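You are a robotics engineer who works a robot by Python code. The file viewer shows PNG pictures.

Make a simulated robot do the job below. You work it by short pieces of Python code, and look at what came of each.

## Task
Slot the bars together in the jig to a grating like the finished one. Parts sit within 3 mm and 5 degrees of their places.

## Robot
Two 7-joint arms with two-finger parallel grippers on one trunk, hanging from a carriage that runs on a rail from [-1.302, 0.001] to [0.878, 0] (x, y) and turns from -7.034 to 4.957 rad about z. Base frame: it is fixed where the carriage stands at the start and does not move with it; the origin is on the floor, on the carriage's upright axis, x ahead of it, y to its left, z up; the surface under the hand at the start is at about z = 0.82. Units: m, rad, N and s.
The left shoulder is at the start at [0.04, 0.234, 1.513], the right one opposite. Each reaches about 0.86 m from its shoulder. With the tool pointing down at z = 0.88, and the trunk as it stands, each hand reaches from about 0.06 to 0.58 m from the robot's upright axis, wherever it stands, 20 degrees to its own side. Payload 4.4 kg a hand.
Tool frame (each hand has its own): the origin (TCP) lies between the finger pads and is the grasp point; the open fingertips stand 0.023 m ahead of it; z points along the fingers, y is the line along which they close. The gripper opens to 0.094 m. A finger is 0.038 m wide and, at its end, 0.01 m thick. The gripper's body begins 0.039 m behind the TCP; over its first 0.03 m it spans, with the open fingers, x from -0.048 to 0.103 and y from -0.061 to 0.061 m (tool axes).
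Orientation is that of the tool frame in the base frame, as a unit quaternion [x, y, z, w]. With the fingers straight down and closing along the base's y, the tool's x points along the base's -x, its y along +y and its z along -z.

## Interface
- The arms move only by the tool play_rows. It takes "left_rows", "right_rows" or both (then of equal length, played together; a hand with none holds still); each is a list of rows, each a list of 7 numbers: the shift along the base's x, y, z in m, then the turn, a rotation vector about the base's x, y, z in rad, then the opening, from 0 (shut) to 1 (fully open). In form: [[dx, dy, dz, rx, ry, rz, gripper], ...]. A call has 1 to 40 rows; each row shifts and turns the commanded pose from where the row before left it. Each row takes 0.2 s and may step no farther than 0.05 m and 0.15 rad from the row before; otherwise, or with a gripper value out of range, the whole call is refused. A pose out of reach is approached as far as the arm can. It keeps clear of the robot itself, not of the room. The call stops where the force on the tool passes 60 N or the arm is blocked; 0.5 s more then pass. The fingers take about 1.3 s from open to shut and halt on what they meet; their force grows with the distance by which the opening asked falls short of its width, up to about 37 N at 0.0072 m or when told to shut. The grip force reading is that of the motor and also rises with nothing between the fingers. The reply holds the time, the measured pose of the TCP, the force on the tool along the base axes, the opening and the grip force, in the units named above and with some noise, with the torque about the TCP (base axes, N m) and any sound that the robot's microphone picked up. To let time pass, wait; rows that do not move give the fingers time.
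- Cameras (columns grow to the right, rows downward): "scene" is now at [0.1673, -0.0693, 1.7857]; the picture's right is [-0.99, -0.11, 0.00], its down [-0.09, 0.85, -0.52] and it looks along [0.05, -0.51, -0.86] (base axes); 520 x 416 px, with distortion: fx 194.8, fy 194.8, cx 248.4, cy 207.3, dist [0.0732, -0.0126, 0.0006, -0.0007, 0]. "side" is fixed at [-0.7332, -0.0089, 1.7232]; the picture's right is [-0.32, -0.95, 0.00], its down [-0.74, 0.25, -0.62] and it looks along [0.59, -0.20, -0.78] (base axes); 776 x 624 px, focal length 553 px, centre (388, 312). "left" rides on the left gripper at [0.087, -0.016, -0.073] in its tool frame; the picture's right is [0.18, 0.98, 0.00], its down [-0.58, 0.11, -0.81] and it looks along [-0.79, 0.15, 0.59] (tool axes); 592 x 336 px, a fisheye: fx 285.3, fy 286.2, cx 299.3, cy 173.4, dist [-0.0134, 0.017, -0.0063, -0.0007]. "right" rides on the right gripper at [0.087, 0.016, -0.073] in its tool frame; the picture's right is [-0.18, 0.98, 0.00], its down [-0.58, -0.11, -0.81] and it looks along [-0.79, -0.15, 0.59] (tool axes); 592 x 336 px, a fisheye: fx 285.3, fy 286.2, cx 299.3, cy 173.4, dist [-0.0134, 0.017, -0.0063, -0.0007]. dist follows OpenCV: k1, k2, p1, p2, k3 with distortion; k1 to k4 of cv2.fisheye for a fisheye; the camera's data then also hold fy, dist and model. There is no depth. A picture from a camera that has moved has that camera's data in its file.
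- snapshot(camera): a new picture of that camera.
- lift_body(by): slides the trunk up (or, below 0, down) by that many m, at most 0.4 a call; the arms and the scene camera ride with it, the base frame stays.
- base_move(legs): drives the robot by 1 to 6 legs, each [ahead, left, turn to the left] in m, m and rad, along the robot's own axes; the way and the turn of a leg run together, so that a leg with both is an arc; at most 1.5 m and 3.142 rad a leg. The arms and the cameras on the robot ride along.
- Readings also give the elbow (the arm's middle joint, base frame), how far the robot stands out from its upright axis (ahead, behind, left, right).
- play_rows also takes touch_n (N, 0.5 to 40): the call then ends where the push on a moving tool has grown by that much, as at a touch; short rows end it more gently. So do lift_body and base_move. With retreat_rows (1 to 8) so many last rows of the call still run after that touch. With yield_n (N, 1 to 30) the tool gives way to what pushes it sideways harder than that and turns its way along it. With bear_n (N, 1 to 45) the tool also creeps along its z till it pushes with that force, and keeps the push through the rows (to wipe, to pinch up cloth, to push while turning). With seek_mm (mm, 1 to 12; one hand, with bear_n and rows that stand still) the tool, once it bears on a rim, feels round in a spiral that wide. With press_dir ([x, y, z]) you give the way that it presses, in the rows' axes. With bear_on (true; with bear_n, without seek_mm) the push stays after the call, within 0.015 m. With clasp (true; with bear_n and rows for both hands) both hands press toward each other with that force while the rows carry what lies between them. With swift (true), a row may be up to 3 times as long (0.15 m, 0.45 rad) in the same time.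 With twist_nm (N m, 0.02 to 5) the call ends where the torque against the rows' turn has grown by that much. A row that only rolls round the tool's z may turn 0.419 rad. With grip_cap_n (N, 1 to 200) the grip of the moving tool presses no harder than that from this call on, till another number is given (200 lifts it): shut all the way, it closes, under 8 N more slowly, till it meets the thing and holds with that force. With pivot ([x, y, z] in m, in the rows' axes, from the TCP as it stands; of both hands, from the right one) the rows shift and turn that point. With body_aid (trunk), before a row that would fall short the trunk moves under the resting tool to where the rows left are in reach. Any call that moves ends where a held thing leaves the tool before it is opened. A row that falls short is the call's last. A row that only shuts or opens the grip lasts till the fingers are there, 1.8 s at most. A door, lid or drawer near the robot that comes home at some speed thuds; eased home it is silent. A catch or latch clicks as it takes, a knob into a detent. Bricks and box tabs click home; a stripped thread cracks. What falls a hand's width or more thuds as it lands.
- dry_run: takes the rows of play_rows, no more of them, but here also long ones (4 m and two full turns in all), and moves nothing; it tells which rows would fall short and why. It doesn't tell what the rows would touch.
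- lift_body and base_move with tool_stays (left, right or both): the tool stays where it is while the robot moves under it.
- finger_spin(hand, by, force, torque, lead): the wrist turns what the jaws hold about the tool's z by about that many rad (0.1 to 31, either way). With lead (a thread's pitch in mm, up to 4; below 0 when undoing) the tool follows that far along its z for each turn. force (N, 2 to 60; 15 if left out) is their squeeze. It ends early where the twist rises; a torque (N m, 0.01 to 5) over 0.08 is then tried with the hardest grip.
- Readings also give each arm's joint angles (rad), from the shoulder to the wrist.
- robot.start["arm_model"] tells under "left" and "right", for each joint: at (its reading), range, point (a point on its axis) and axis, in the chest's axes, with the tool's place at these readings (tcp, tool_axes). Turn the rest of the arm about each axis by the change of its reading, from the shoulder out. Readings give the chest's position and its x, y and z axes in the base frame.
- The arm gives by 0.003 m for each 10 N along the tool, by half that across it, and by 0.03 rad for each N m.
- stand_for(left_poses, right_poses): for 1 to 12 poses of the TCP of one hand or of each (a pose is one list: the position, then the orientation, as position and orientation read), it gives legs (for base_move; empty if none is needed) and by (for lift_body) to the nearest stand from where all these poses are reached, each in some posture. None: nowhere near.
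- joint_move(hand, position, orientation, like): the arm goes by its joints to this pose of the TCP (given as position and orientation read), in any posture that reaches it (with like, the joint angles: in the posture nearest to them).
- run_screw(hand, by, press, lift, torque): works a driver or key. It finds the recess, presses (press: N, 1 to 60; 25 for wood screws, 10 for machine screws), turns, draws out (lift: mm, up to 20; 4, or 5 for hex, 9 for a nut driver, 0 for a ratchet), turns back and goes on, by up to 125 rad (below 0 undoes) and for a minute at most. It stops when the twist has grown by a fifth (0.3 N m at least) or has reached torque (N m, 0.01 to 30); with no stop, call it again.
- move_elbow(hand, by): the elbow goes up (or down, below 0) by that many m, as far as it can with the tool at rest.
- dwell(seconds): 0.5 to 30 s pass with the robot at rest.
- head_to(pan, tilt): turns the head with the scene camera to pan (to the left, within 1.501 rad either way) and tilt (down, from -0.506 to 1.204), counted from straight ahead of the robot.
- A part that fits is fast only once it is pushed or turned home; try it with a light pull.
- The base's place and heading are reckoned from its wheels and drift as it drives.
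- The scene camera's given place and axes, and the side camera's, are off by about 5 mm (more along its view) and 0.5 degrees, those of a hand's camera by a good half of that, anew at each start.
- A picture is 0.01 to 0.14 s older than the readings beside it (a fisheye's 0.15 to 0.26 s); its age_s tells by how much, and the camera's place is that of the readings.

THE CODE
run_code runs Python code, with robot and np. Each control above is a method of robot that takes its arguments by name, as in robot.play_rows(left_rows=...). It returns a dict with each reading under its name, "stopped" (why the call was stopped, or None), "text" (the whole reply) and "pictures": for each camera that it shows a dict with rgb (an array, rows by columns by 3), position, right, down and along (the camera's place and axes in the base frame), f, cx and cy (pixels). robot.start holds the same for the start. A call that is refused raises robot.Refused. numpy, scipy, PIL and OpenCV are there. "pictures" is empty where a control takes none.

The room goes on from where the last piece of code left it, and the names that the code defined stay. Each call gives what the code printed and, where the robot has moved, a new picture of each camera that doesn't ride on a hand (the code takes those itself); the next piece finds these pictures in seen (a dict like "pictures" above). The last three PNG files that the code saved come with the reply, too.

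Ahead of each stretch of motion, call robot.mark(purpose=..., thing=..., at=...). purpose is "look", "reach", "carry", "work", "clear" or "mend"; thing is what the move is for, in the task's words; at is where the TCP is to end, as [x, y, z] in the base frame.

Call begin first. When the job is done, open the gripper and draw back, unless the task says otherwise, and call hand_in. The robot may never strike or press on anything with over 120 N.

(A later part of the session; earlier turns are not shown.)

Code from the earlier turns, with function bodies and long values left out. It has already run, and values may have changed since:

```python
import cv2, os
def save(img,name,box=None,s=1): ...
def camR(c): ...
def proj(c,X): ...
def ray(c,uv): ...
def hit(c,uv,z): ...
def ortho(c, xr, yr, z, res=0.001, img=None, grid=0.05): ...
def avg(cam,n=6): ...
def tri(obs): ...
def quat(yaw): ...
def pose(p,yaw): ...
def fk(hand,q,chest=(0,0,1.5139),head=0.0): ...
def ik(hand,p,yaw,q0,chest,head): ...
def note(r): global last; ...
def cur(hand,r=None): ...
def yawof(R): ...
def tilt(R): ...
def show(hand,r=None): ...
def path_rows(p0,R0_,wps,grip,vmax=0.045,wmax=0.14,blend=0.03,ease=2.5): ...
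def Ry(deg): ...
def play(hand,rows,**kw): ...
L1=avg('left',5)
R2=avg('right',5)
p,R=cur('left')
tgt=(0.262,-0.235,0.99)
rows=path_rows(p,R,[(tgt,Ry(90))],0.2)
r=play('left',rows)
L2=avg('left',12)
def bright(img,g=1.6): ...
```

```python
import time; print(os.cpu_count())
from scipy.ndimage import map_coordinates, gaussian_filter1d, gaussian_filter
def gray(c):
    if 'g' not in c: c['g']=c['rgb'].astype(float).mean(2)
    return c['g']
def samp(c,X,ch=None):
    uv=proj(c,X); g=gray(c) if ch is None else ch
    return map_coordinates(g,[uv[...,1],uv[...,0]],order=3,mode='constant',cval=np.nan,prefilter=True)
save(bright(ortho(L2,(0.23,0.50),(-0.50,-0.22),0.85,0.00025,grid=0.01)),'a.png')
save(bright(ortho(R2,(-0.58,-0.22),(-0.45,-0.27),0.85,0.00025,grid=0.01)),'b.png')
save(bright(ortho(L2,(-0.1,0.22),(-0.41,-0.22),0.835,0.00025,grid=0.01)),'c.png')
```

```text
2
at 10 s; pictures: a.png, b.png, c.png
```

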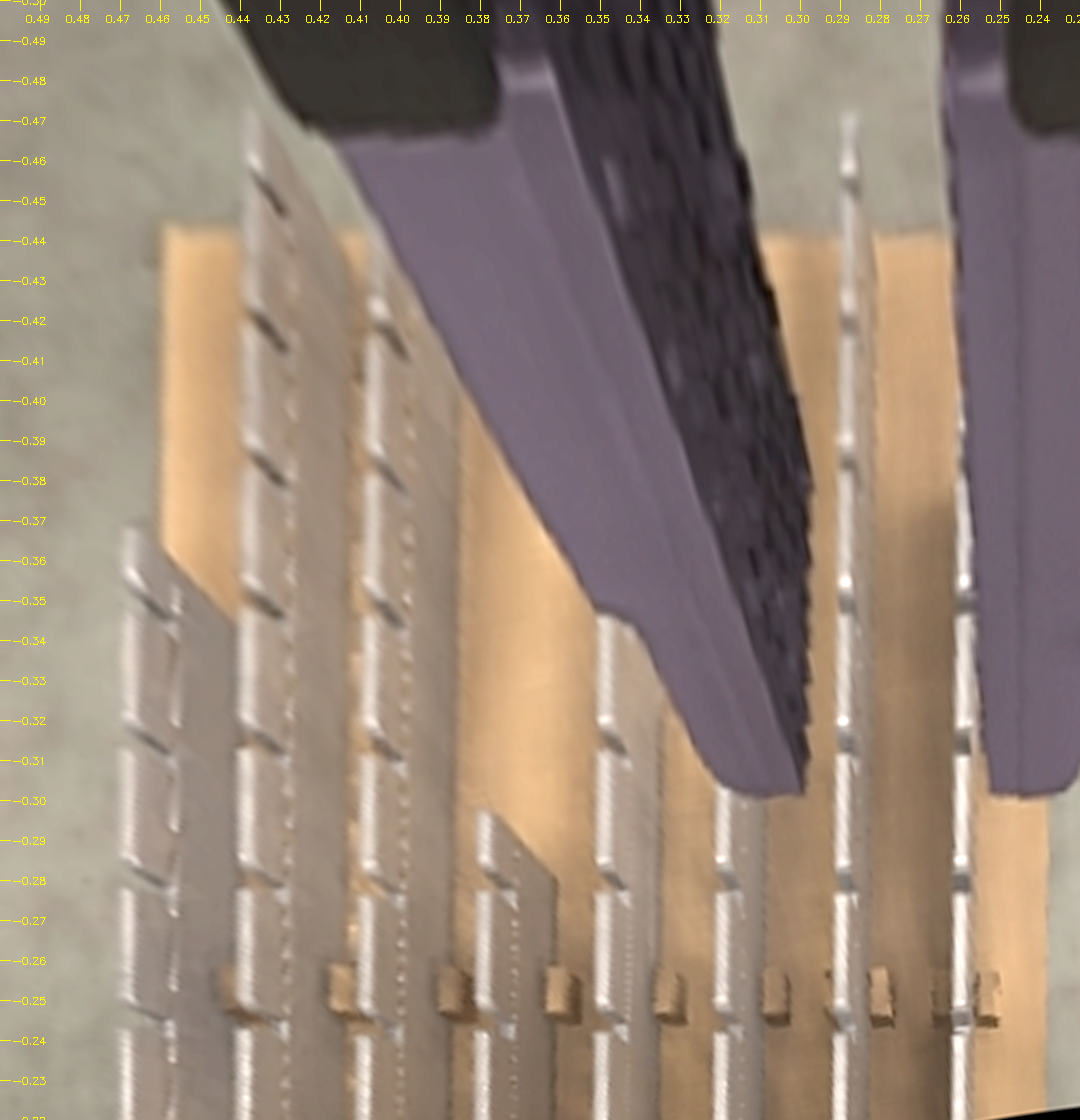

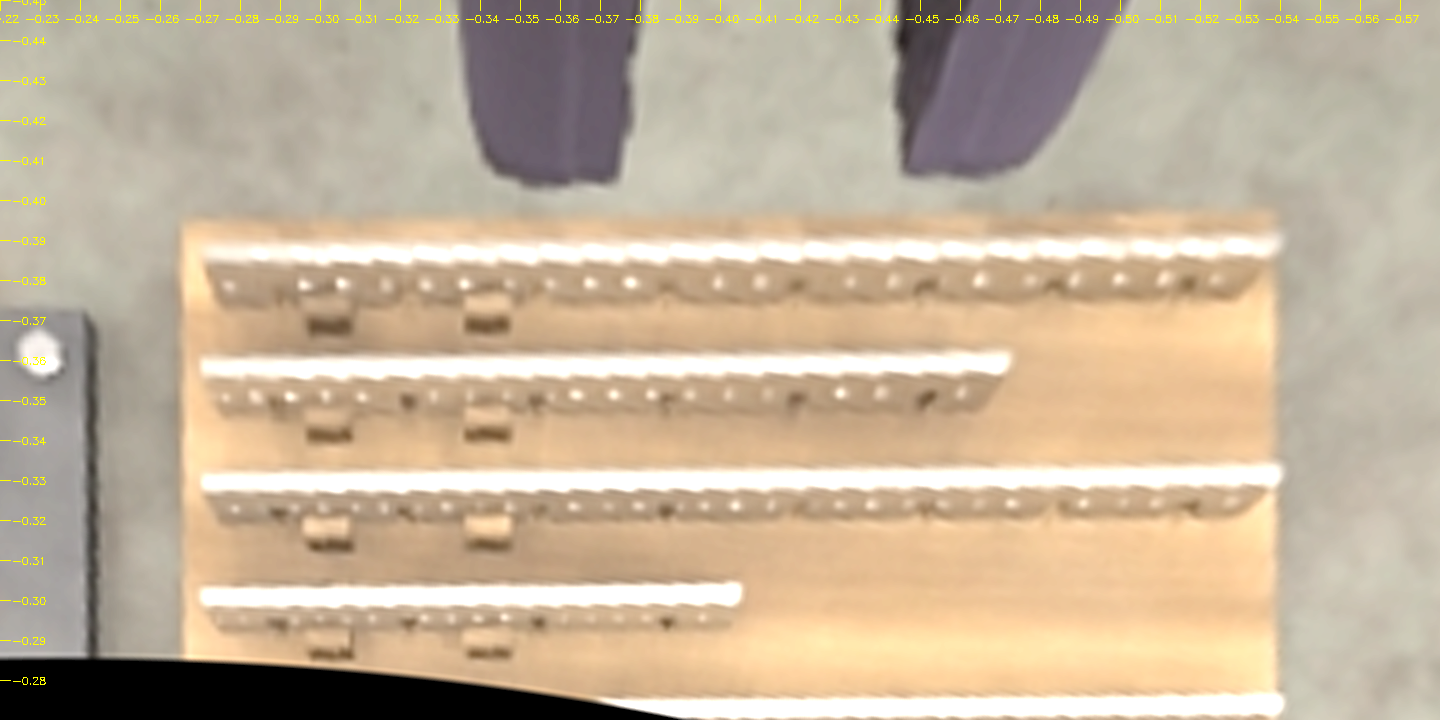

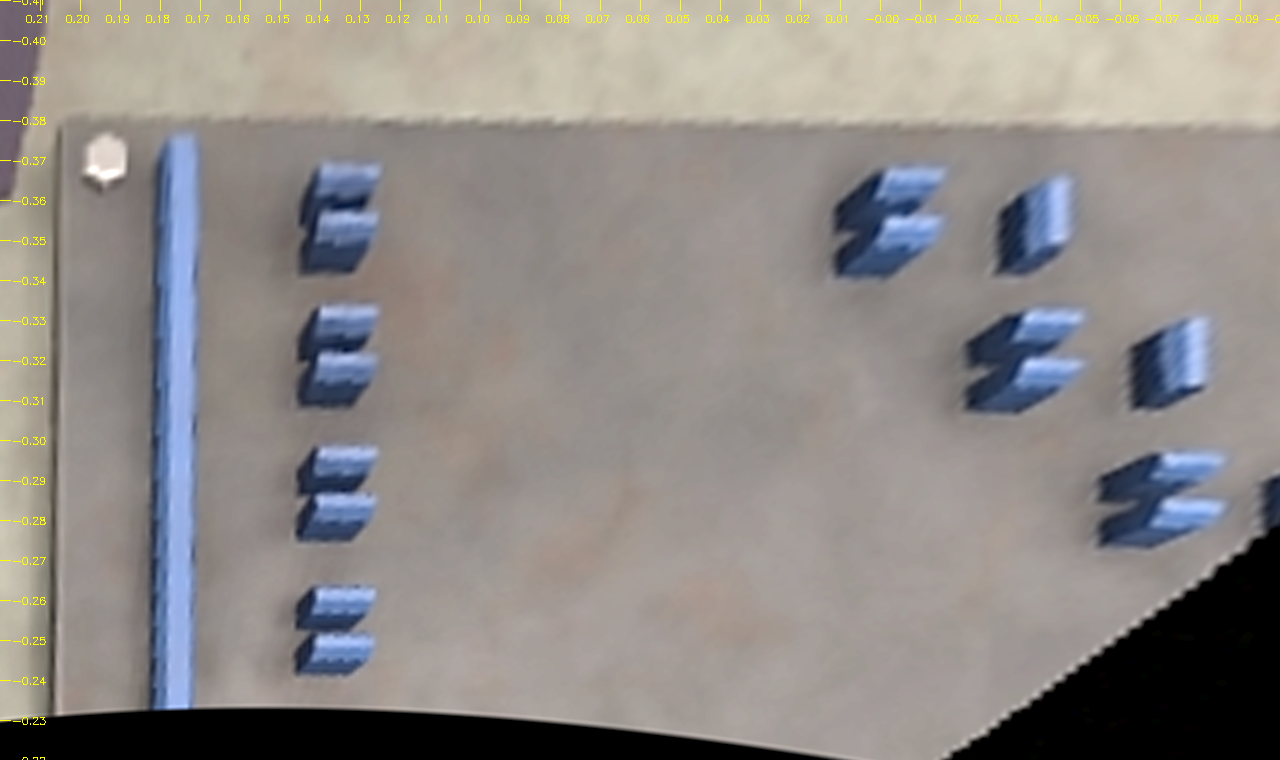

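```python
p,R=cur('left')
rows=path_rows(p,R,[((0.2600,-0.2475,0.888),Ry(89.7))],0.2,vmax=0.035)
r=play('left',rows)
L3=avg('left',8)
save(bright(L3['rgb'],1.3),'a.png',None,2.5)
save(bright(ortho(L3,(0.20,0.42),(-0.46,-0.19),0.85,0.00025,grid=0.01)),'b.png')
print({k:v for k,v in L3.items() if k not in('rgb','g')})
```

```text
left t 11.8 [ 0.2596 -0.246   0.8866] yaw 90.00 tilt [-0.24 -0.24] F [0.0, 1.1, -0.4] M [0.02, -0.01, -0.01] open 0.0185 grip 0.1 stop None
{'position': array([ 0.2445, -0.1584,  0.9593]), 'right': array([0.9831, 0.183 , 0.0049]), 'down': array([ 0.1039, -0.5792,  0.8085]), 'along': array([ 0.1508, -0.7943, -0.5885]), 'f': 285.3, 'cx': 299.3, 'cy': 173.4, 'fy': 286.2, 'dist': array([-0.0134,  0.017 , -0.0063, -0.0007]), 'model': 'fisheye', 'age_s': 0.195}
at 12 s; pictures: scene, side, a.png, b.png
```

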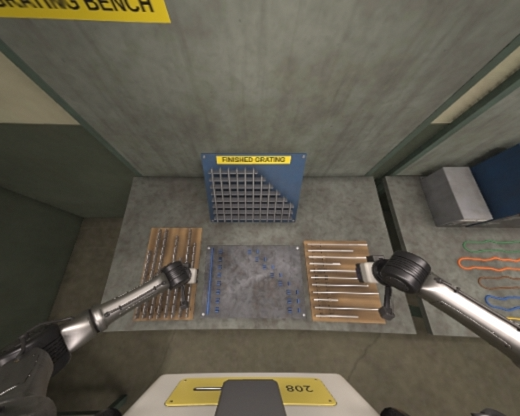

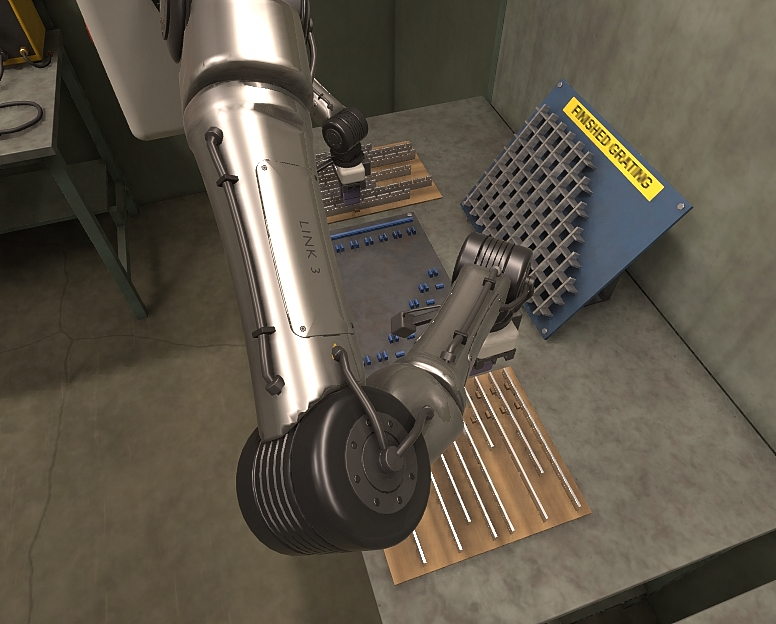

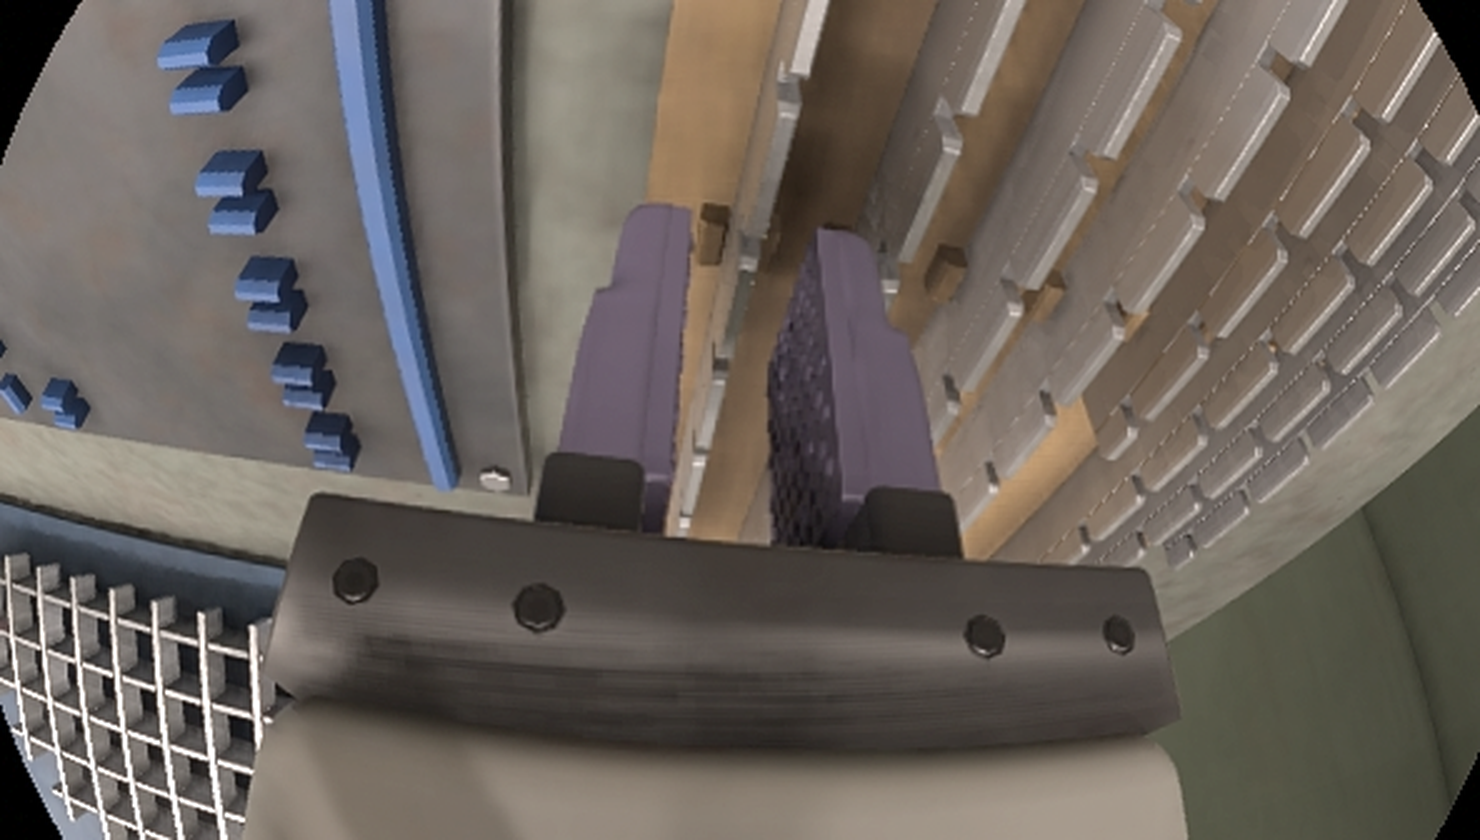

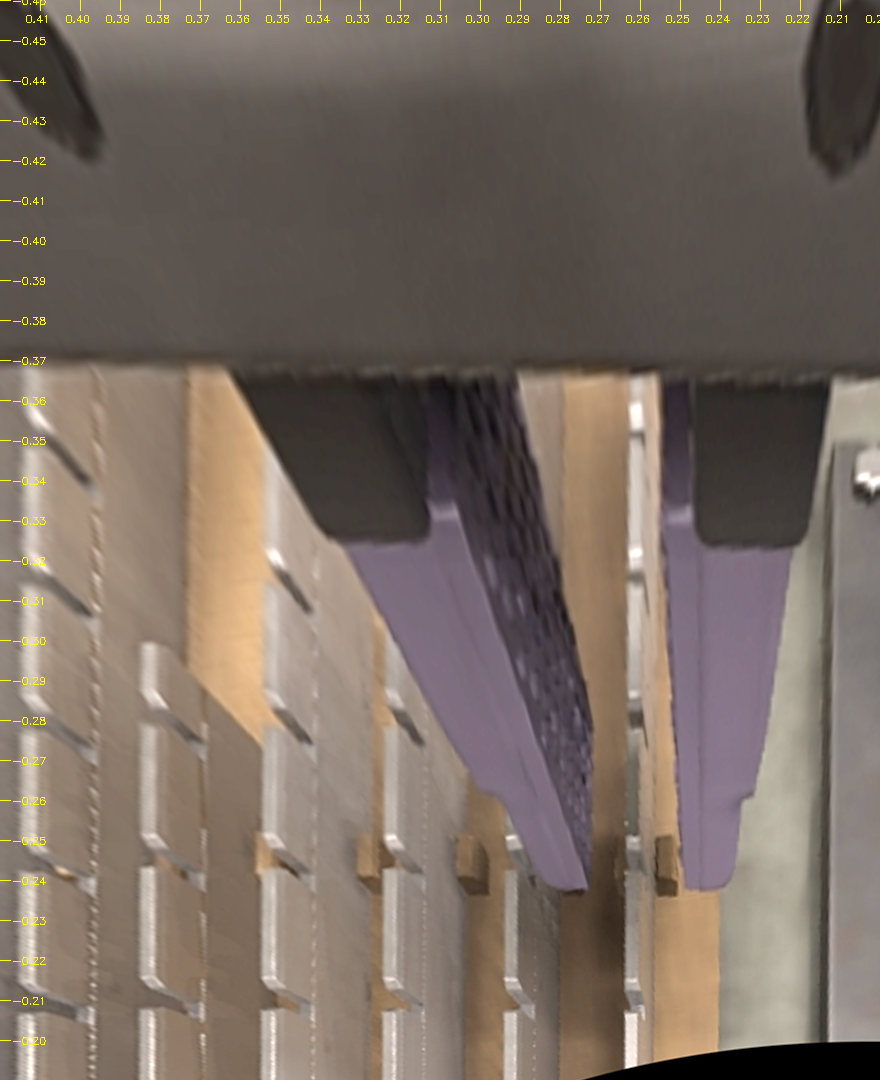

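```python
save(bright(L3['rgb'],1.3),'a.png',(285,0,425,125),8)
save(bright(L3['rgb'],1.3),'b.png',(410,0,560,140),8)
save(bright(L3['rgb'],1.3),'c.png',(50,0,210,140),7)
```

```text
at 12 s; pictures: a.png, b.png, c.png
```

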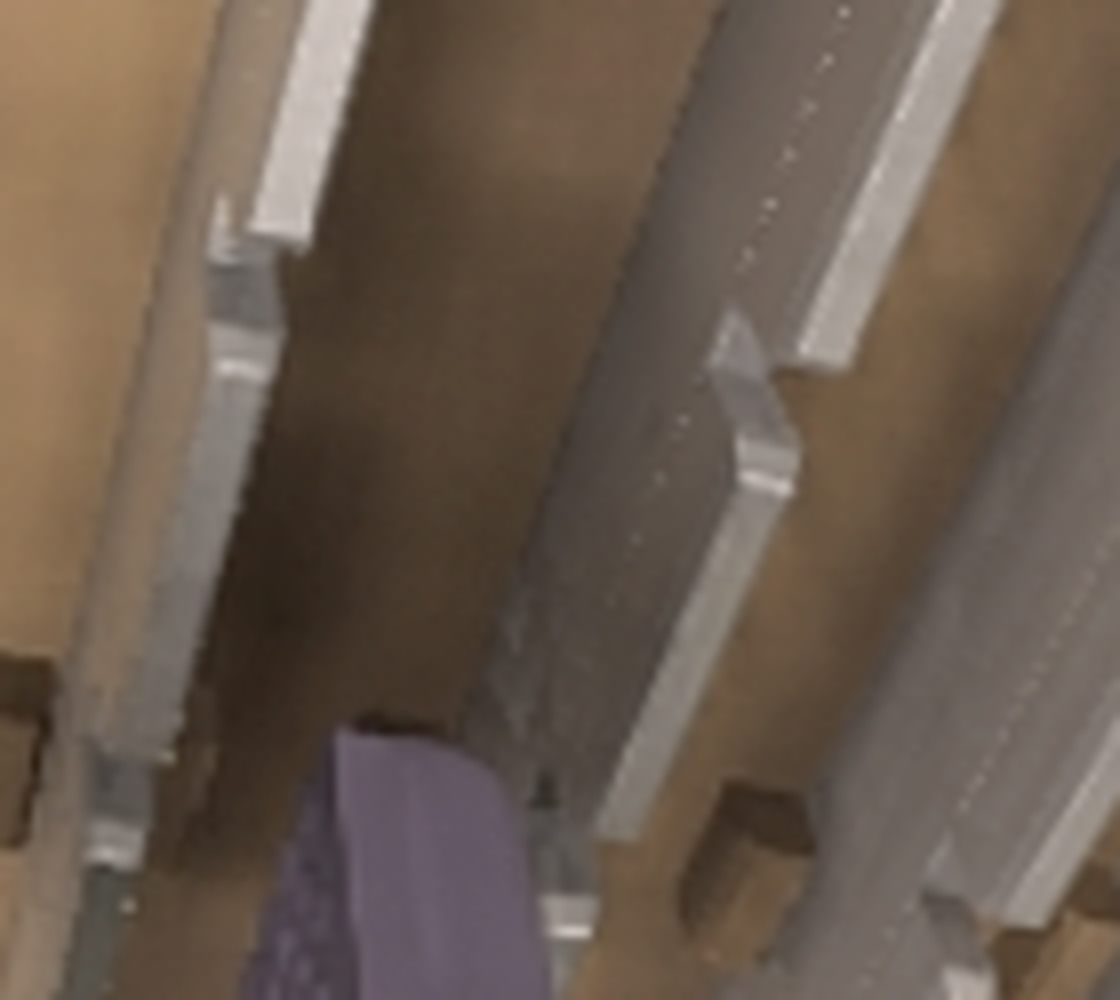

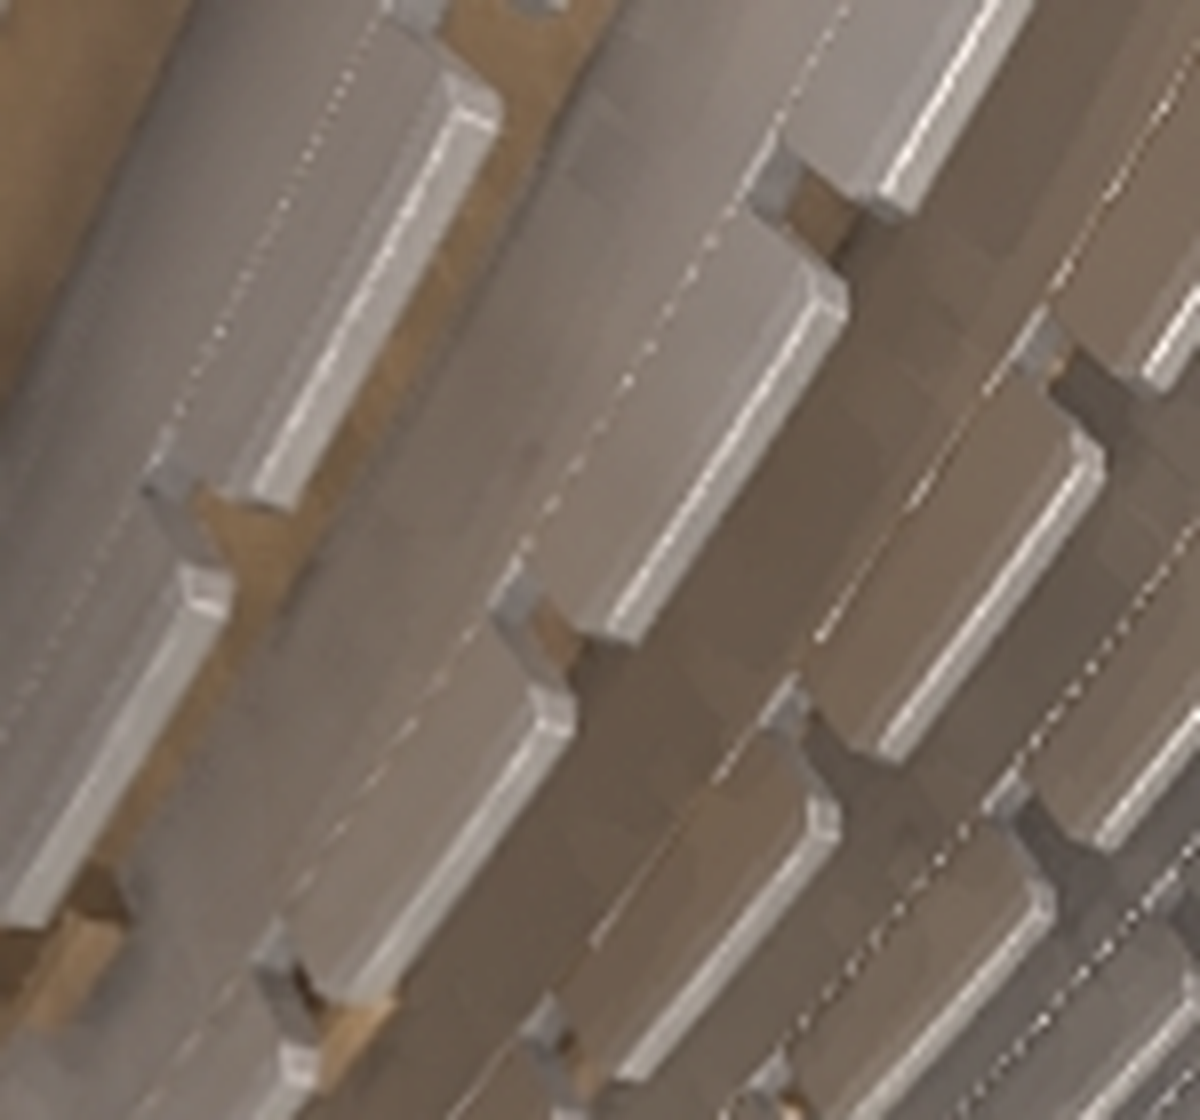

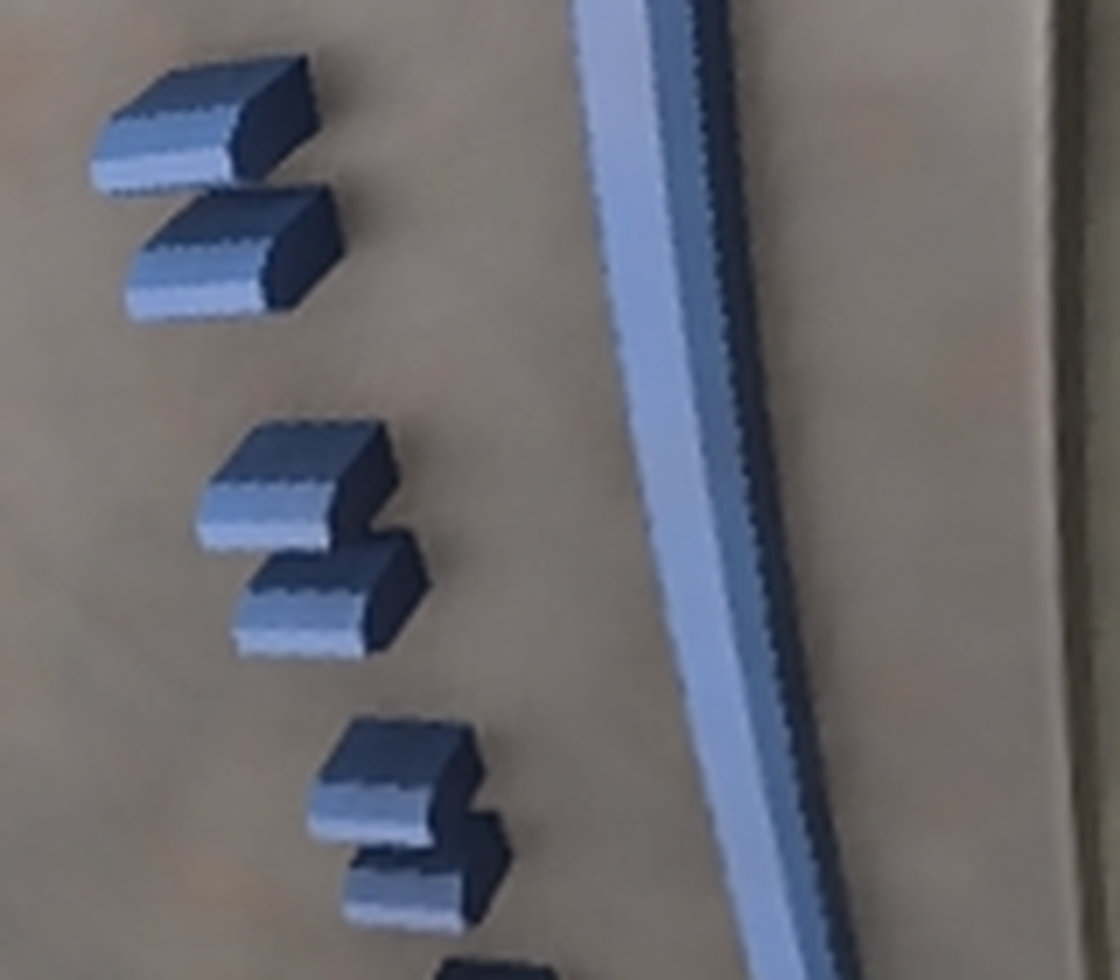

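```python
src=r'''
import numpy as np, cv2, scipy.sparse as sp
from scipy.sparse.linalg import splu
from scipy.spatial.transform import Rotation as Rot
_T={}
def _topo(n):
    # faces of a prism over an n-gon, each padded to 6 corners
    if n not in _T:
        F=[list(range(n)),list(range(2*n-1,n-1,-1))]+[[i,n+i,n+(i+1)%n,(i+1)%n] for i in range(n)]
        _T[n]=np.array([f+[f[-1]]*(6-len(f)) for f in F])
    return _T[n]
def prism(poly,v0,v1,M=None,o=0):
    poly=np.asarray(poly,float); n=len(poly)
    V=np.zeros((2*n,3)); V[:n,0]=V[n:,0]=poly[:,0]; V[:n,2]=V[n:,2]=poly[:,1]; V[:n,1]=v0; V[n:,1]=v1
    if M is not None: V=V@M.T
    return V+o
def faces_of(solids):
    F=[];C=[];S=[]
    for i,V in enumerate(solids):
        f=V[_topo(len(V)//2)]; F.append(f); C.append(np.repeat(V.mean(0)[None],len(f),0)); S.append(np.full(len(f),i))
    return np.concatenate(F),np.concatenate(C),np.concatenate(S)
def labels(c,solids,proj,SS=4,box=None,sel=None):
    F,C,S=faces_of(solids); cam=np.array(c['position'])
    N=np.cross(F[:,1]-F[:,0],F[:,2]-F[:,1]); fc=F[:,:4].mean(1)
    N*=np.sign(((fc-C)*N).sum(1))[:,None]
    vis=((cam-fc)*N).sum(1)>0
    al=np.array(c['along']); dv=fc-cam; vis&=(dv@al)/np.linalg.norm(dv,axis=1)>0.2
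    idx=np.where(vis)[0]
    if sel is None: sel=-np.linalg.norm(C-cam,axis=1)
    idx=idx[np.argsort(sel[idx],kind='stable')]
    A=F[idx]; B=np.roll(A,-1,1); t=np.arange(4)/4.
    Pp=(A[:,:,None]*(1-t)[:,None]+B[:,:,None]*t[:,None]).reshape(len(idx),-1,3)
    uv=proj(c,Pp); x0,y0,x1,y1=box
    ok=(uv[...,0].max(1)>x0-2)&(uv[...,0].min(1)<x1+2)&(uv[...,1].max(1)>y0-2)&(uv[...,1].min(1)<y1+2)
    q=np.round((((uv-[x0,y0])+0.5+PIXOFF)*SS-0.5)*16).astype(np.int32)
    Lab=np.zeros(((y1-y0)*SS,(x1-x0)*SS),np.uint16)
    for i in np.where(ok)[0]: cv2.fillPoly(Lab,[q[i]],int(idx[i]+1),8,4)
    return Lab,len(F)+1,sel
PIXOFF=0.0
def fit(views,model,x0,step,proj,prior=None,sig=(1.5,0.6),iters=3,SS=3,cell=9,verbose=False,pmean=None,band=3):
    """views: list of (camera, mask of usable pixels); model(x,i)->(camera for view i, solids)"""
    x=np.array(x0,float); step=np.array(step,float); Pn=len(x)
    pm=x.copy() if pmean is None else np.array(pmean,float)
    pw=np.zeros(Pn) if prior is None else 1/np.array(prior,float)**2
    out={}
    for sg in sig:
        rad=int(np.ceil(2*sg)); k1=np.exp(-0.5*(np.arange(-rad,rad+1)/sg)**2); k1/=k1.sum()
        ex=np.sqrt(max(sg**2-0.6**2,0))
        for it in range(iters):
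            H=np.zeros((Pn,Pn)); g=np.zeros(Pn); rms=[]
            for vi,(c0,mask) in enumerate(views):
                c,sol=model(x,vi); Hh,Ww=mask.shape
                uv=proj(c,np.concatenate(sol)); ys,xs=np.where(mask)
                box=(int(max(xs.min(),uv[:,0].min()-8)),int(max(ys.min(),uv[:,1].min()-8)),int(min(xs.max()+1,uv[:,0].max()+8)),int(min(ys.max()+1,uv[:,1].max()+8)))
                bx0,by0,bx1,by1=box; h,w=by1-by0,bx1-bx0
                Lab,nl,sel=labels(c,sol,proj,SS,box)
                img=c0['rgb'].astype(np.float32)
                if ex>0: img=cv2.GaussianBlur(img,(0,0),ex)
                img=img[by0:by1,bx0:bx1]
                l0=Lab[SS//2::SS,SS//2::SS]; ker=np.ones((3,3),np.uint8)
                edge=(cv2.dilate(l0,ker)!=cv2.erode(l0,ker)).astype(np.uint8)
                near=cv2.dilate(edge,np.ones((2*band+1,2*band+1),np.uint8))>0
                use=near&(cv2.erode(mask.astype(np.uint8),np.ones((2*rad+1,2*rad+1),np.uint8),borderValue=0)[by0:by1,bx0:bx1]>0)
                use[:rad]=False; use[-rad:]=False; use[:,:rad]=False; use[:,-rad:]=False
                py,px=np.where(use); n=len(py)
                if n<20: continue
                Lr=Lab.reshape(h,SS,w,SS).transpose(0,2,1,3).reshape(h*w,SS*SS)
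                Cov=sp.csr_matrix((np.full(Lr.size,1./SS**2,np.float32),Lr.ravel().astype(np.int32),np.arange(h*w+1)*SS*SS),shape=(h*w,nl)); Cov.sum_duplicates()
                oy,ox=np.mgrid[-rad:rad+1,-rad:rad+1]; kk=np.outer(k1,k1).ravel()
                Bm=sp.csr_matrix((np.tile(kk,n),((py[:,None]+oy.ravel())*w+px[:,None]+ox.ravel()).ravel(),np.arange(n+1)*len(kk)),shape=(n,h*w))
                A=(Bm@Cov).tocsc(); a0=np.asarray(A[:,0].todense()).ravel(); A=A[:,1:]
                gw=w//cell+2; gh=h//cell+2; fx=px/cell; fy=py/cell; ix=fx.astype(int); iy=fy.astype(int); fx-=ix; fy-=iy
                G=sp.csr_matrix((np.stack([(1-fx)*(1-fy),fx*(1-fy),(1-fx)*fy,fx*fy],1).ravel()*np.repeat(a0,4),np.stack([iy*gw+ix,iy*gw+ix+1,(iy+1)*gw+ix,(iy+1)*gw+ix+1],1).ravel(),np.arange(n+1)*4),shape=(n,gw*gh))
                A=sp.hstack([A,G]).tocsr(); y=img[py,px].astype(float); W=np.ones(n)
                Dx=sp.kron(sp.eye(gh),sp.diags([1,-1],[0,1],(gw-1,gw))); Dy=sp.kron(sp.diags([1,-1],[0,1],(gh-1,gh)),sp.eye(gw))
                Reg=sp.block_diag([sp.eye(nl-1)*0.03,0.15*(Dx.T@Dx+Dy.T@Dy)+1e-4*sp.eye(gw*gh)])
                ym=y.mean(0)
                for rep in range(2):
                    AW=A.multiply(W[:,None]).tocsr(); lu=splu((A.T@AW+Reg).tocsc())
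                    col=lu.solve(AW.T@(y-ym)); res=y-ym-A@col; rn=np.sqrt((res**2).mean(1))
                    s=max(2.0,2.5*np.median(rn))
                    if rep==0: W=1/(1+(rn/s)**2)
                lut=np.vstack([np.zeros((1,4)),np.c_[col[:nl-1],np.ones(nl-1)]]).astype(np.float32)
                bgc=col[nl-1:].reshape(gh,gw,3); X,Y=np.meshgrid(np.arange(w)/cell,np.arange(h)/cell)
                bg=cv2.remap(bgc.astype(np.float32),X.astype(np.float32),Y.astype(np.float32),cv2.INTER_LINEAR)
                def draw(L2):
                    o=cv2.resize(np.take(lut,L2,axis=0),(w,h),interpolation=cv2.INTER_AREA)
                    return cv2.sepFilter2D(o[...,:3]+(1-o[...,3:])*bg,-1,k1,k1)
                J=np.zeros((n,3,Pn)); act=[]; base=np.concatenate(sol)
                for j in range(Pn):
                    if step[j]==0: continue
                    e=np.zeros(Pn); e[j]=step[j]; cp,sp_=model(x+e,vi)
                    if np.abs(proj(cp,np.concatenate(sp_))-uv).max()<1e-6: continue
                    cm,sm=model(x-e,vi)
                    J[:,:,j]=(draw(labels(cp,sp_,proj,SS,box,sel)[0])-draw(labels(cm,sm,proj,SS,box,sel)[0]))[py,px]/(2*step[j]); act.append(j)
                for ch in range(3):
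                    Jc=J[:,ch][:,act]; Jp=Jc-A@lu.solve(AW.T@Jc)
                    wv=W/(s**2*12); H[np.ix_(act,act)]+=Jc.T@(Jp*wv[:,None]); g[act]+=Jc.T@(res[:,ch]*wv)
                rms.append(round(float(np.sqrt(np.mean(np.minimum(rn,30)**2))),2))
                full=c0['rgb'].copy(); o=draw(Lab)+ym; sub=full[by0:by1,bx0:bx1]; sub[use]=np.clip(o[use],0,255); out[vi]=full
            Hf=H+np.diag(pw+1e-9+(step==0)*1e18); dx=np.linalg.solve(Hf,g+pw*(pm-x))
            m=np.max(np.abs(dx)/np.where(step>0,step,1)); dx*=min(1.3,6/max(m,1e-9)); x+=dx
            if verbose: print(sg,it,rms,round(m,2))
            if m<0.12: break
    return x,np.sqrt(np.diag(np.linalg.inv(Hf))),out,rms
'''
open('rf.py','w').write(src); exec(src)
Rz=lambda a: Rot.from_euler('z',a).as_matrix()
PITCH=0.035
BAR=dict(t=0.004,H=0.030,s=0.010,w=0.005,cw=0.0012,cd=0.0025,e=0.014,p=0.035)
def bar_solids(n,M,o,B=BAR,ks=None):
    # local: u along (slot k at k*p), v across, w up with the slotted edge at w=0
    p,t,H,s,w,cw,cd,e=[B[k] for k in ('p','t','H','s','w','cw','cd','e')]; out=[]
    for k in (range(n+1) if ks is None else ks):
        a=(k-1)*p if k>0 else -e; b=k*p if k<n else (n-1)*p+e
        wa,ca=(w/2,cw) if k>0 else (0,1e-5); wb,cb=(w/2,cw) if k<n else (0,1e-5)
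        out.append(prism([(a,-H),(b,-H),(b,-s),(a,-s)],-t/2,t/2,M,o))
        out.append(prism([(a+wa,-s),(b-wb,-s),(b-wb,-cd),(b-wb-cb,0),(a+wa+ca,0),(a+wa,-cd)],-t/2,t/2,M,o))
    return out
def overlay(c,solids,name,box=None,s=2.5,g=1.3):
    Lab,_,_=labels(c,solids,proj,4,(0,0,592,336)); ker=np.ones((2,2),np.uint8)
    e=cv2.dilate(Lab,ker)!=cv2.erode(Lab,ker)
    im=cv2.resize(bright(c['rgb'],g),None,fx=4,fy=4,interpolation=cv2.INTER_CUBIC); im[e]=(0.4*im[e]+0.6*np.array([0,255,0])).astype(np.uint8)
    save(im,name,None if box is None else tuple(4*np.array(box)),s/4)
def polymask(polys):
    m=np.zeros((336,592),np.uint8); cv2.circle(m,(299,173),312,1,-1)
    for p_ in polys: cv2.fillPoly(m,[np.round(np.array(p_)/2.5).astype(np.int32)],0)
    return m>0
BODY_L=[(310,485),(1150,562),(1190,720),(1200,840),(230,840),(258,660)]
ML_open=polymask([BODY_L,[(625,200),(695,202),(690,380),(672,540),(530,530),(535,455),(555,445),(590,290),(610,280)],[(815,222),(875,235),(892,320),(912,335),(945,485),(968,560),(762,550),(762,360)]])
NA=[9,11,7,10,6,11,11,8]
My=np.array([[0,1,0],[-1,0,0],[0,0,1.]])   # local u -> base -y
def trayA(x,y,z,yaw,pit,B=BAR,off=np.zeros((8,3)),which=range(8)):
    out=[]
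    for i in which:
        o=np.array([x,y,z])+Rz(yaw)@np.array([i*pit+off[i,0],off[i,1],0]); M=Rz(yaw+off[i,2])@My
        out+=bar_solids(NA[i],M,o-M@np.array([4*B['p'],0,0]),B)
    return out
overlay(L2,trayA(0.2598,-0.247,0.8485,-0.007,0.030),'a.png',(260,0,560,210),4)
overlay(L3,trayA(0.2615,-0.247,0.851,-0.007,0.030),'b.png',(260,0,592,230),4)
```

```text
at 12 s; pictures: a.png, b.png
```

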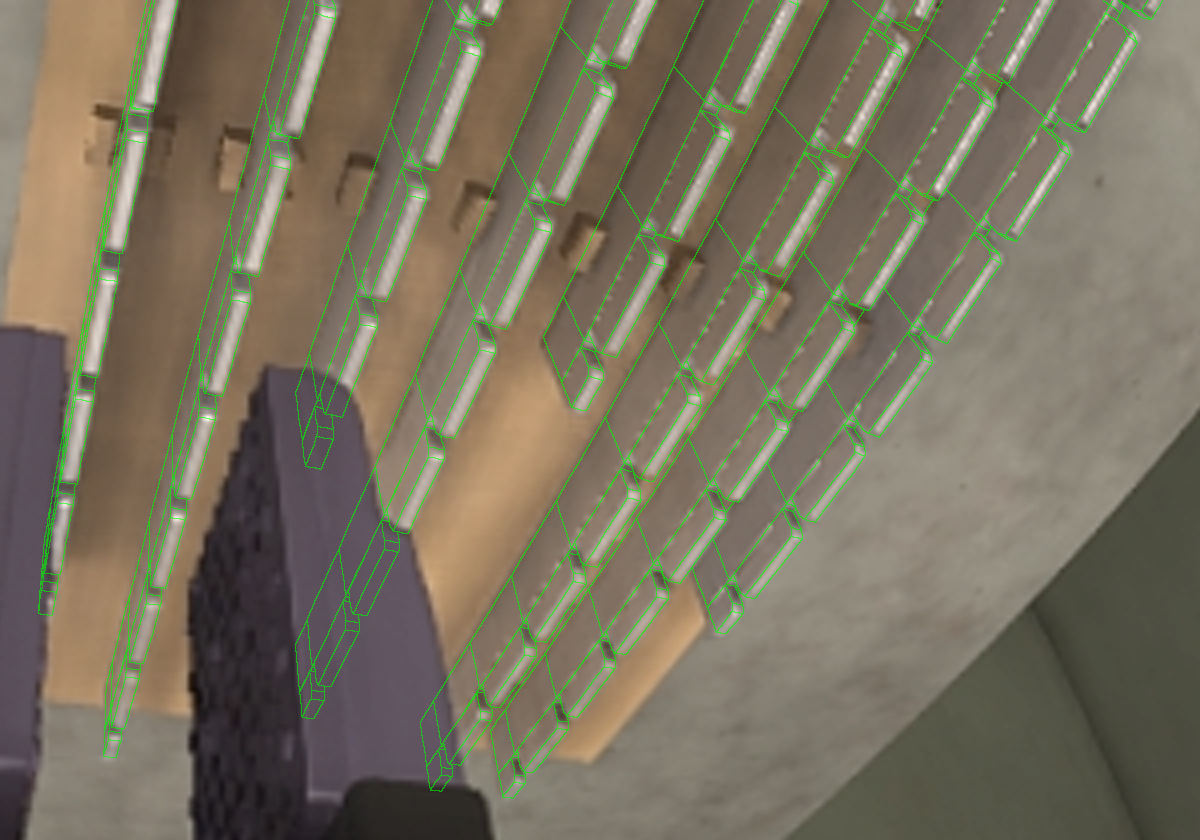

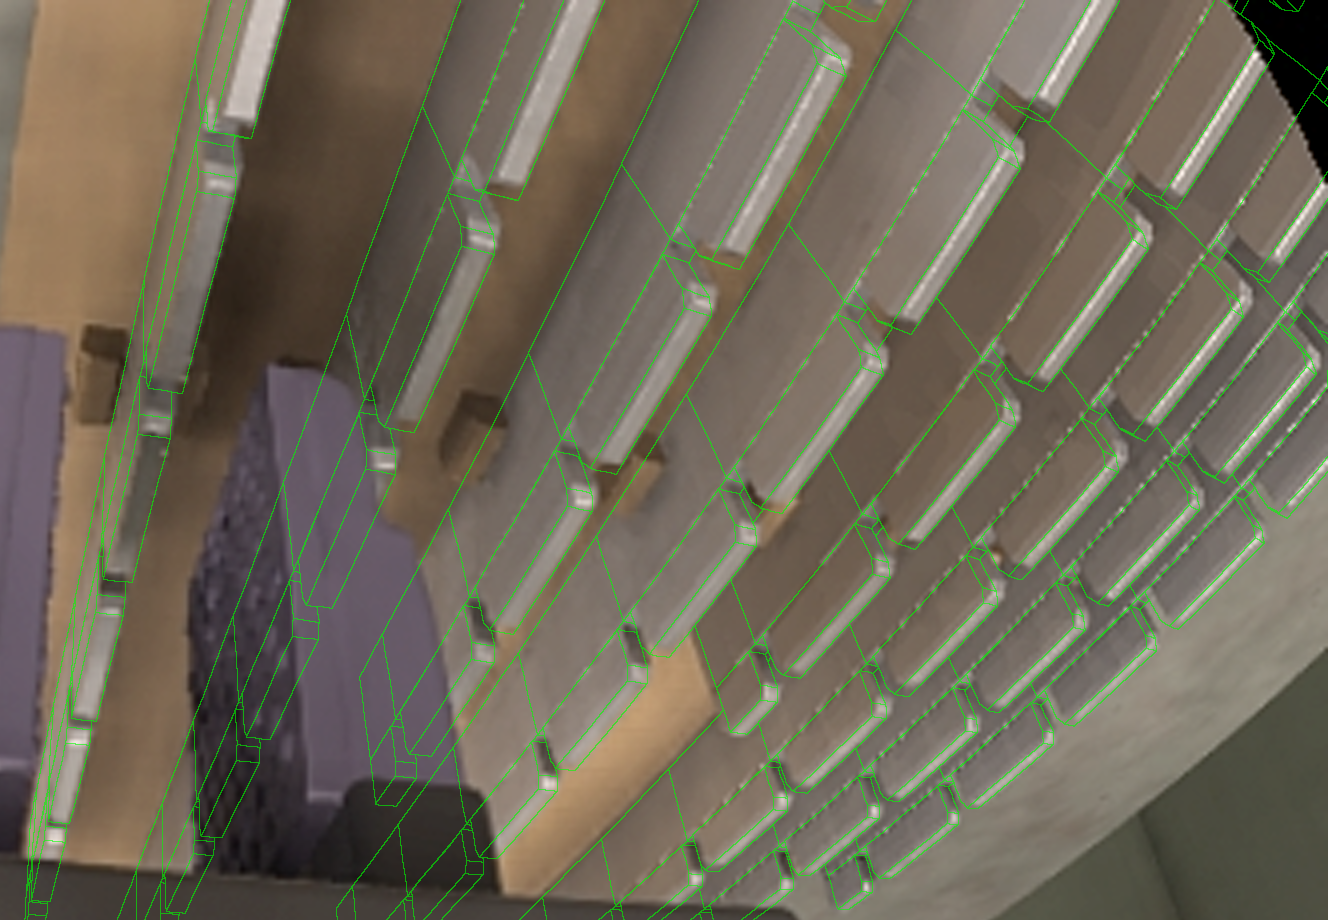

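```python
NJ=[11,11,11,10,9,8,7,6]
JG=dict(hb=0.014,tb=0.007,lb=0.014,gap=0.005,cw=0.002,cd=0.0035,ub=0.0175,fe=0.0145,tf=0.008,hf=0.014,ls=0.018,p=0.035)
def roof(c,t,h,cw,cd): return [(c-t/2,0),(c+t/2,0),(c+t/2,h-cd),(c+t/2-cw,h),(c-t/2+cw,h),(c-t/2,h-cd)]
SW=np.array([[0,1,0],[1,0,0],[0,0,1.]])
def jig_solids(x,y,z,yaw,J=JG,lanes=range(8),fence=True):
    # origin: slot 0 of lane 0 on the plate; slot k at -x, lane j at -y
    R_=Rz(yaw); o=np.array([x,y,z]); p=J['p']; out=[]
    for j in lanes:
        n=NJ[j]
        for xc in (-J['ub'],-(n-1)*p+J['ub']):
            for sgn in (1,-1):
                out.append(prism(roof(-j*p+sgn*(J['gap']+J['tb'])/2,J['tb'],J['hb'],J['cw'],J['cd']),xc-J['lb']/2,xc+J['lb']/2,R_@SW,o))
        out.append(prism(roof(-(n-1)*p-J['fe']-J['tf']/2,J['tf'],J['hf'],J['cw'],J['cd']),-j*p-J['ls']/2,-j*p+J['ls']/2,R_,o))
        if fence: out.append(prism(roof(J['fe']+J['tf']/2,J['tf'],J['hf'],J['cw'],J['cd']),-j*p-p/2,-j*p+p/2,R_,o))
    return out
overlay(L2,jig_solids(0.157,-0.115,0.822,-0.007),'a.png',(0,0,240,140),5)
overlay(L3,jig_solids(0.159,-0.115,0.824,-0.007),'b.png',(0,0,240,210),5)
```

```text
at 12 s; pictures: a.png, b.png
```

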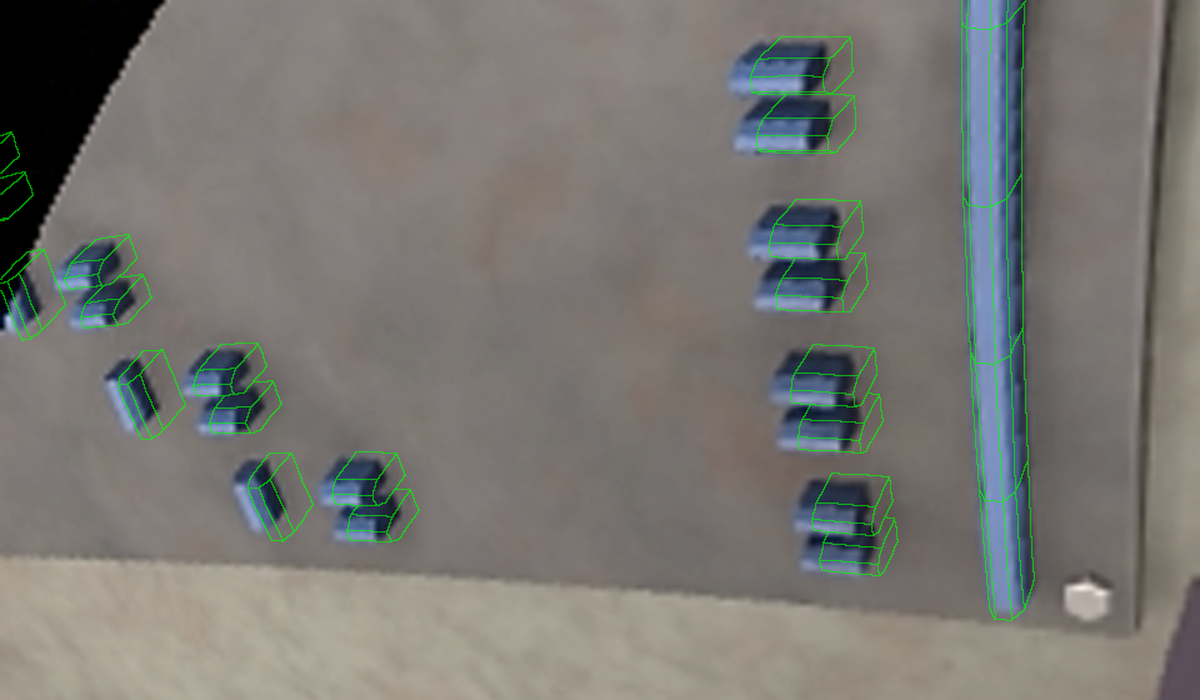

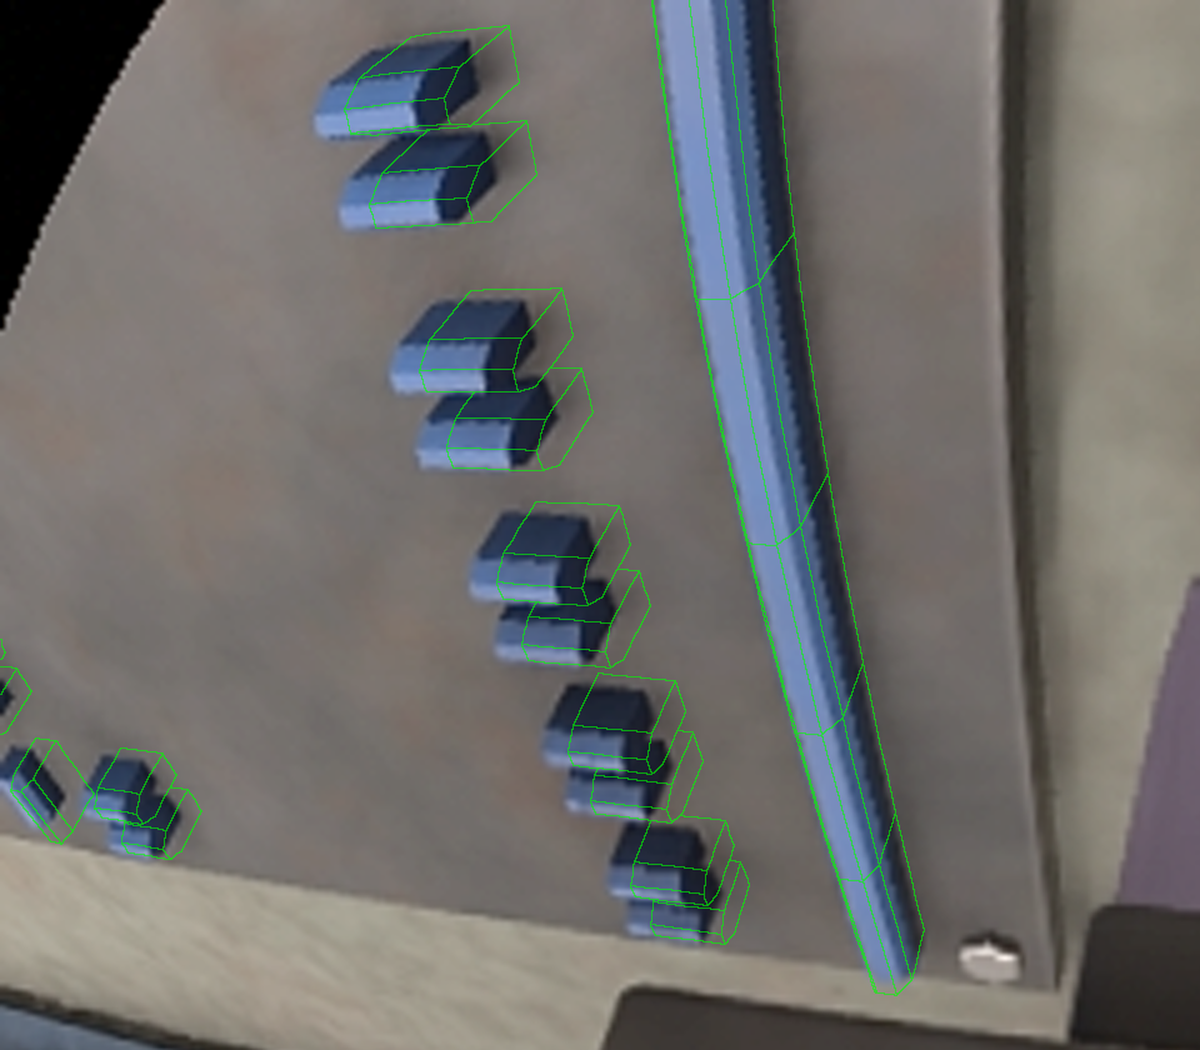

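```python
JG.update(ub=0.0195,ub2=0.0155,fe=0.0165,hb=0.012,hf=0.012,tf=0.007,ls=0.016,cf=0.002)
def jig_solids(x,y,z,yaw,J=JG,lanes=range(8),fence=True):
    R_=Rz(yaw); o=np.array([x,y,z]); p=J['p']; out=[]
    for j in lanes:
        n=NJ[j]
        for xc in (-J['ub'],-(n-1)*p+J['ub2']):
            for sgn in (1,-1):
                out.append(prism(roof(-j*p+sgn*(J['gap']+J['tb'])/2,J['tb'],J['hb'],J['cw'],J['cd']),xc-J['lb']/2,xc+J['lb']/2,R_@SW,o))
        out.append(prism(roof(-(n-1)*p-J['fe']-J['tf']/2,J['tf'],J['hf'],J['cf'],J['cd']),-j*p-J['ls']/2,-j*p+J['ls']/2,R_,o))
        if fence: out.append(prism(roof(J['fe']+J['tf']/2,J['tf'],J['hf'],J['cf'],J['cd']),-j*p-p/2,-j*p+p/2,R_,o))
    return out
def moved(c,dv):
    # camera shifted by dv[:3] and turned about its own place by dv[3:], base axes
    c2=dict(c); Rm=Rot.from_rotvec(dv[3:]).as_matrix(); c2['position']=np.array(c['position'])+dv[:3]
    for k in ('right','down','along'): c2[k]=Rm@np.array(c[k])
    return c2
bk=['t','H','s','w','cw','cd','e']; jk=['hb','tb','lb','gap','cw','cd','ub','ub2','fe','tf','hf','ls','cf']
V2=[L2,L3]
def model(x,i):
    B=dict(BAR); B.update(zip(bk,x[12:19])); J=dict(JG); J.update(zip(jk,x[19:32]))
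    tp=x[32]; jx,jy,jz,jyaw=x[33:37]
    return moved(V2[i],x[6*i:6*i+6]), trayA(0.2605,-0.247,0.85,0,tp,B)+jig_solids(jx,jy,jz,jyaw,J,lanes=range(2,8))
x0=np.r_[0.0007,0,0.0015,0,0,0.007,-0.001,0,-0.001,0,0,0.007,[BAR[k] for k in bk],[JG[k] for k in jk],0.030,0.155,-0.1155,0.825,0]
st=np.r_[[0.0004]*3,[0.0015]*3,[0.0003]*3,[0.0015]*3,[0.0004]*7,[0.0005]*13,0.0001,0.0005,0.0005,0.0005,0.002]
t0=time.time()
x,sd,out,rms=fit([(L2,ML_open),(L3,ML_open)],model,x0,st,proj,prior=st*8,sig=(1.5,0.6),iters=3,verbose=True)
print(time.time()-t0)
np.set_printoptions(suppress=True,linewidth=160)
print((x[:12]*1000).round(2),(sd[:12]*1000).round(2))
print(dict(zip(bk,(x[12:19]*1000).round(2)))); print(dict(zip(jk,(x[19:32]*1000).round(2)))); print((x[32:]*1000).round(2))
save(np.vstack([bright(out[1][:220]),bright(L3['rgb'][:220])]),'a.png',None,2.5)
```

```text
1.5 0 [4.01, 5.05] 4.15
1.5 1 [2.52, 3.73] 3.21
1.5 2 [2.26, 3.13] 3.05
0.6 0 [5.9, 6.35] 0.83
0.6 1 [5.68, 6.09] 0.58
0.6 2 [5.52, 5.96] 0.53
22.263117790222168
[-0.62 -0.38  0.9  -2.06 -1.53  6.61 -1.85 -1.12 -0.91 -0.58 -0.7   5.76] [0.04 0.04 0.04 0.14 0.13 0.12 0.02 0.02 0.03 0.13 0.12 0.12]
{'t': np.float64(3.16), 'H': np.float64(25.02), 's': np.float64(11.66), 'w': np.float64(4.96), 'cw': np.float64(2.04), 'cd': np.float64(1.67), 'e': np.float64(17.69)}
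{'hb': np.float64(12.32), 'tb': np.float64(6.65), 'lb': np.float64(14.12), 'gap': np.float64(5.02), 'cw': np.float64(2.1), 'cd': np.float64(2.92), 'ub': np.float64(17.48), 'ub2': np.float64(17.98), 'fe': np.float64(17.91), 'tf': np.float64(6.53), 'hf': np.float64(9.87), 'ls': np.float64(16.19), 'cf': np.float64(2.23)}
[  29.98  153.08 -116.47  825.49   -3.21]
at 12 s; pictures: a.png
```

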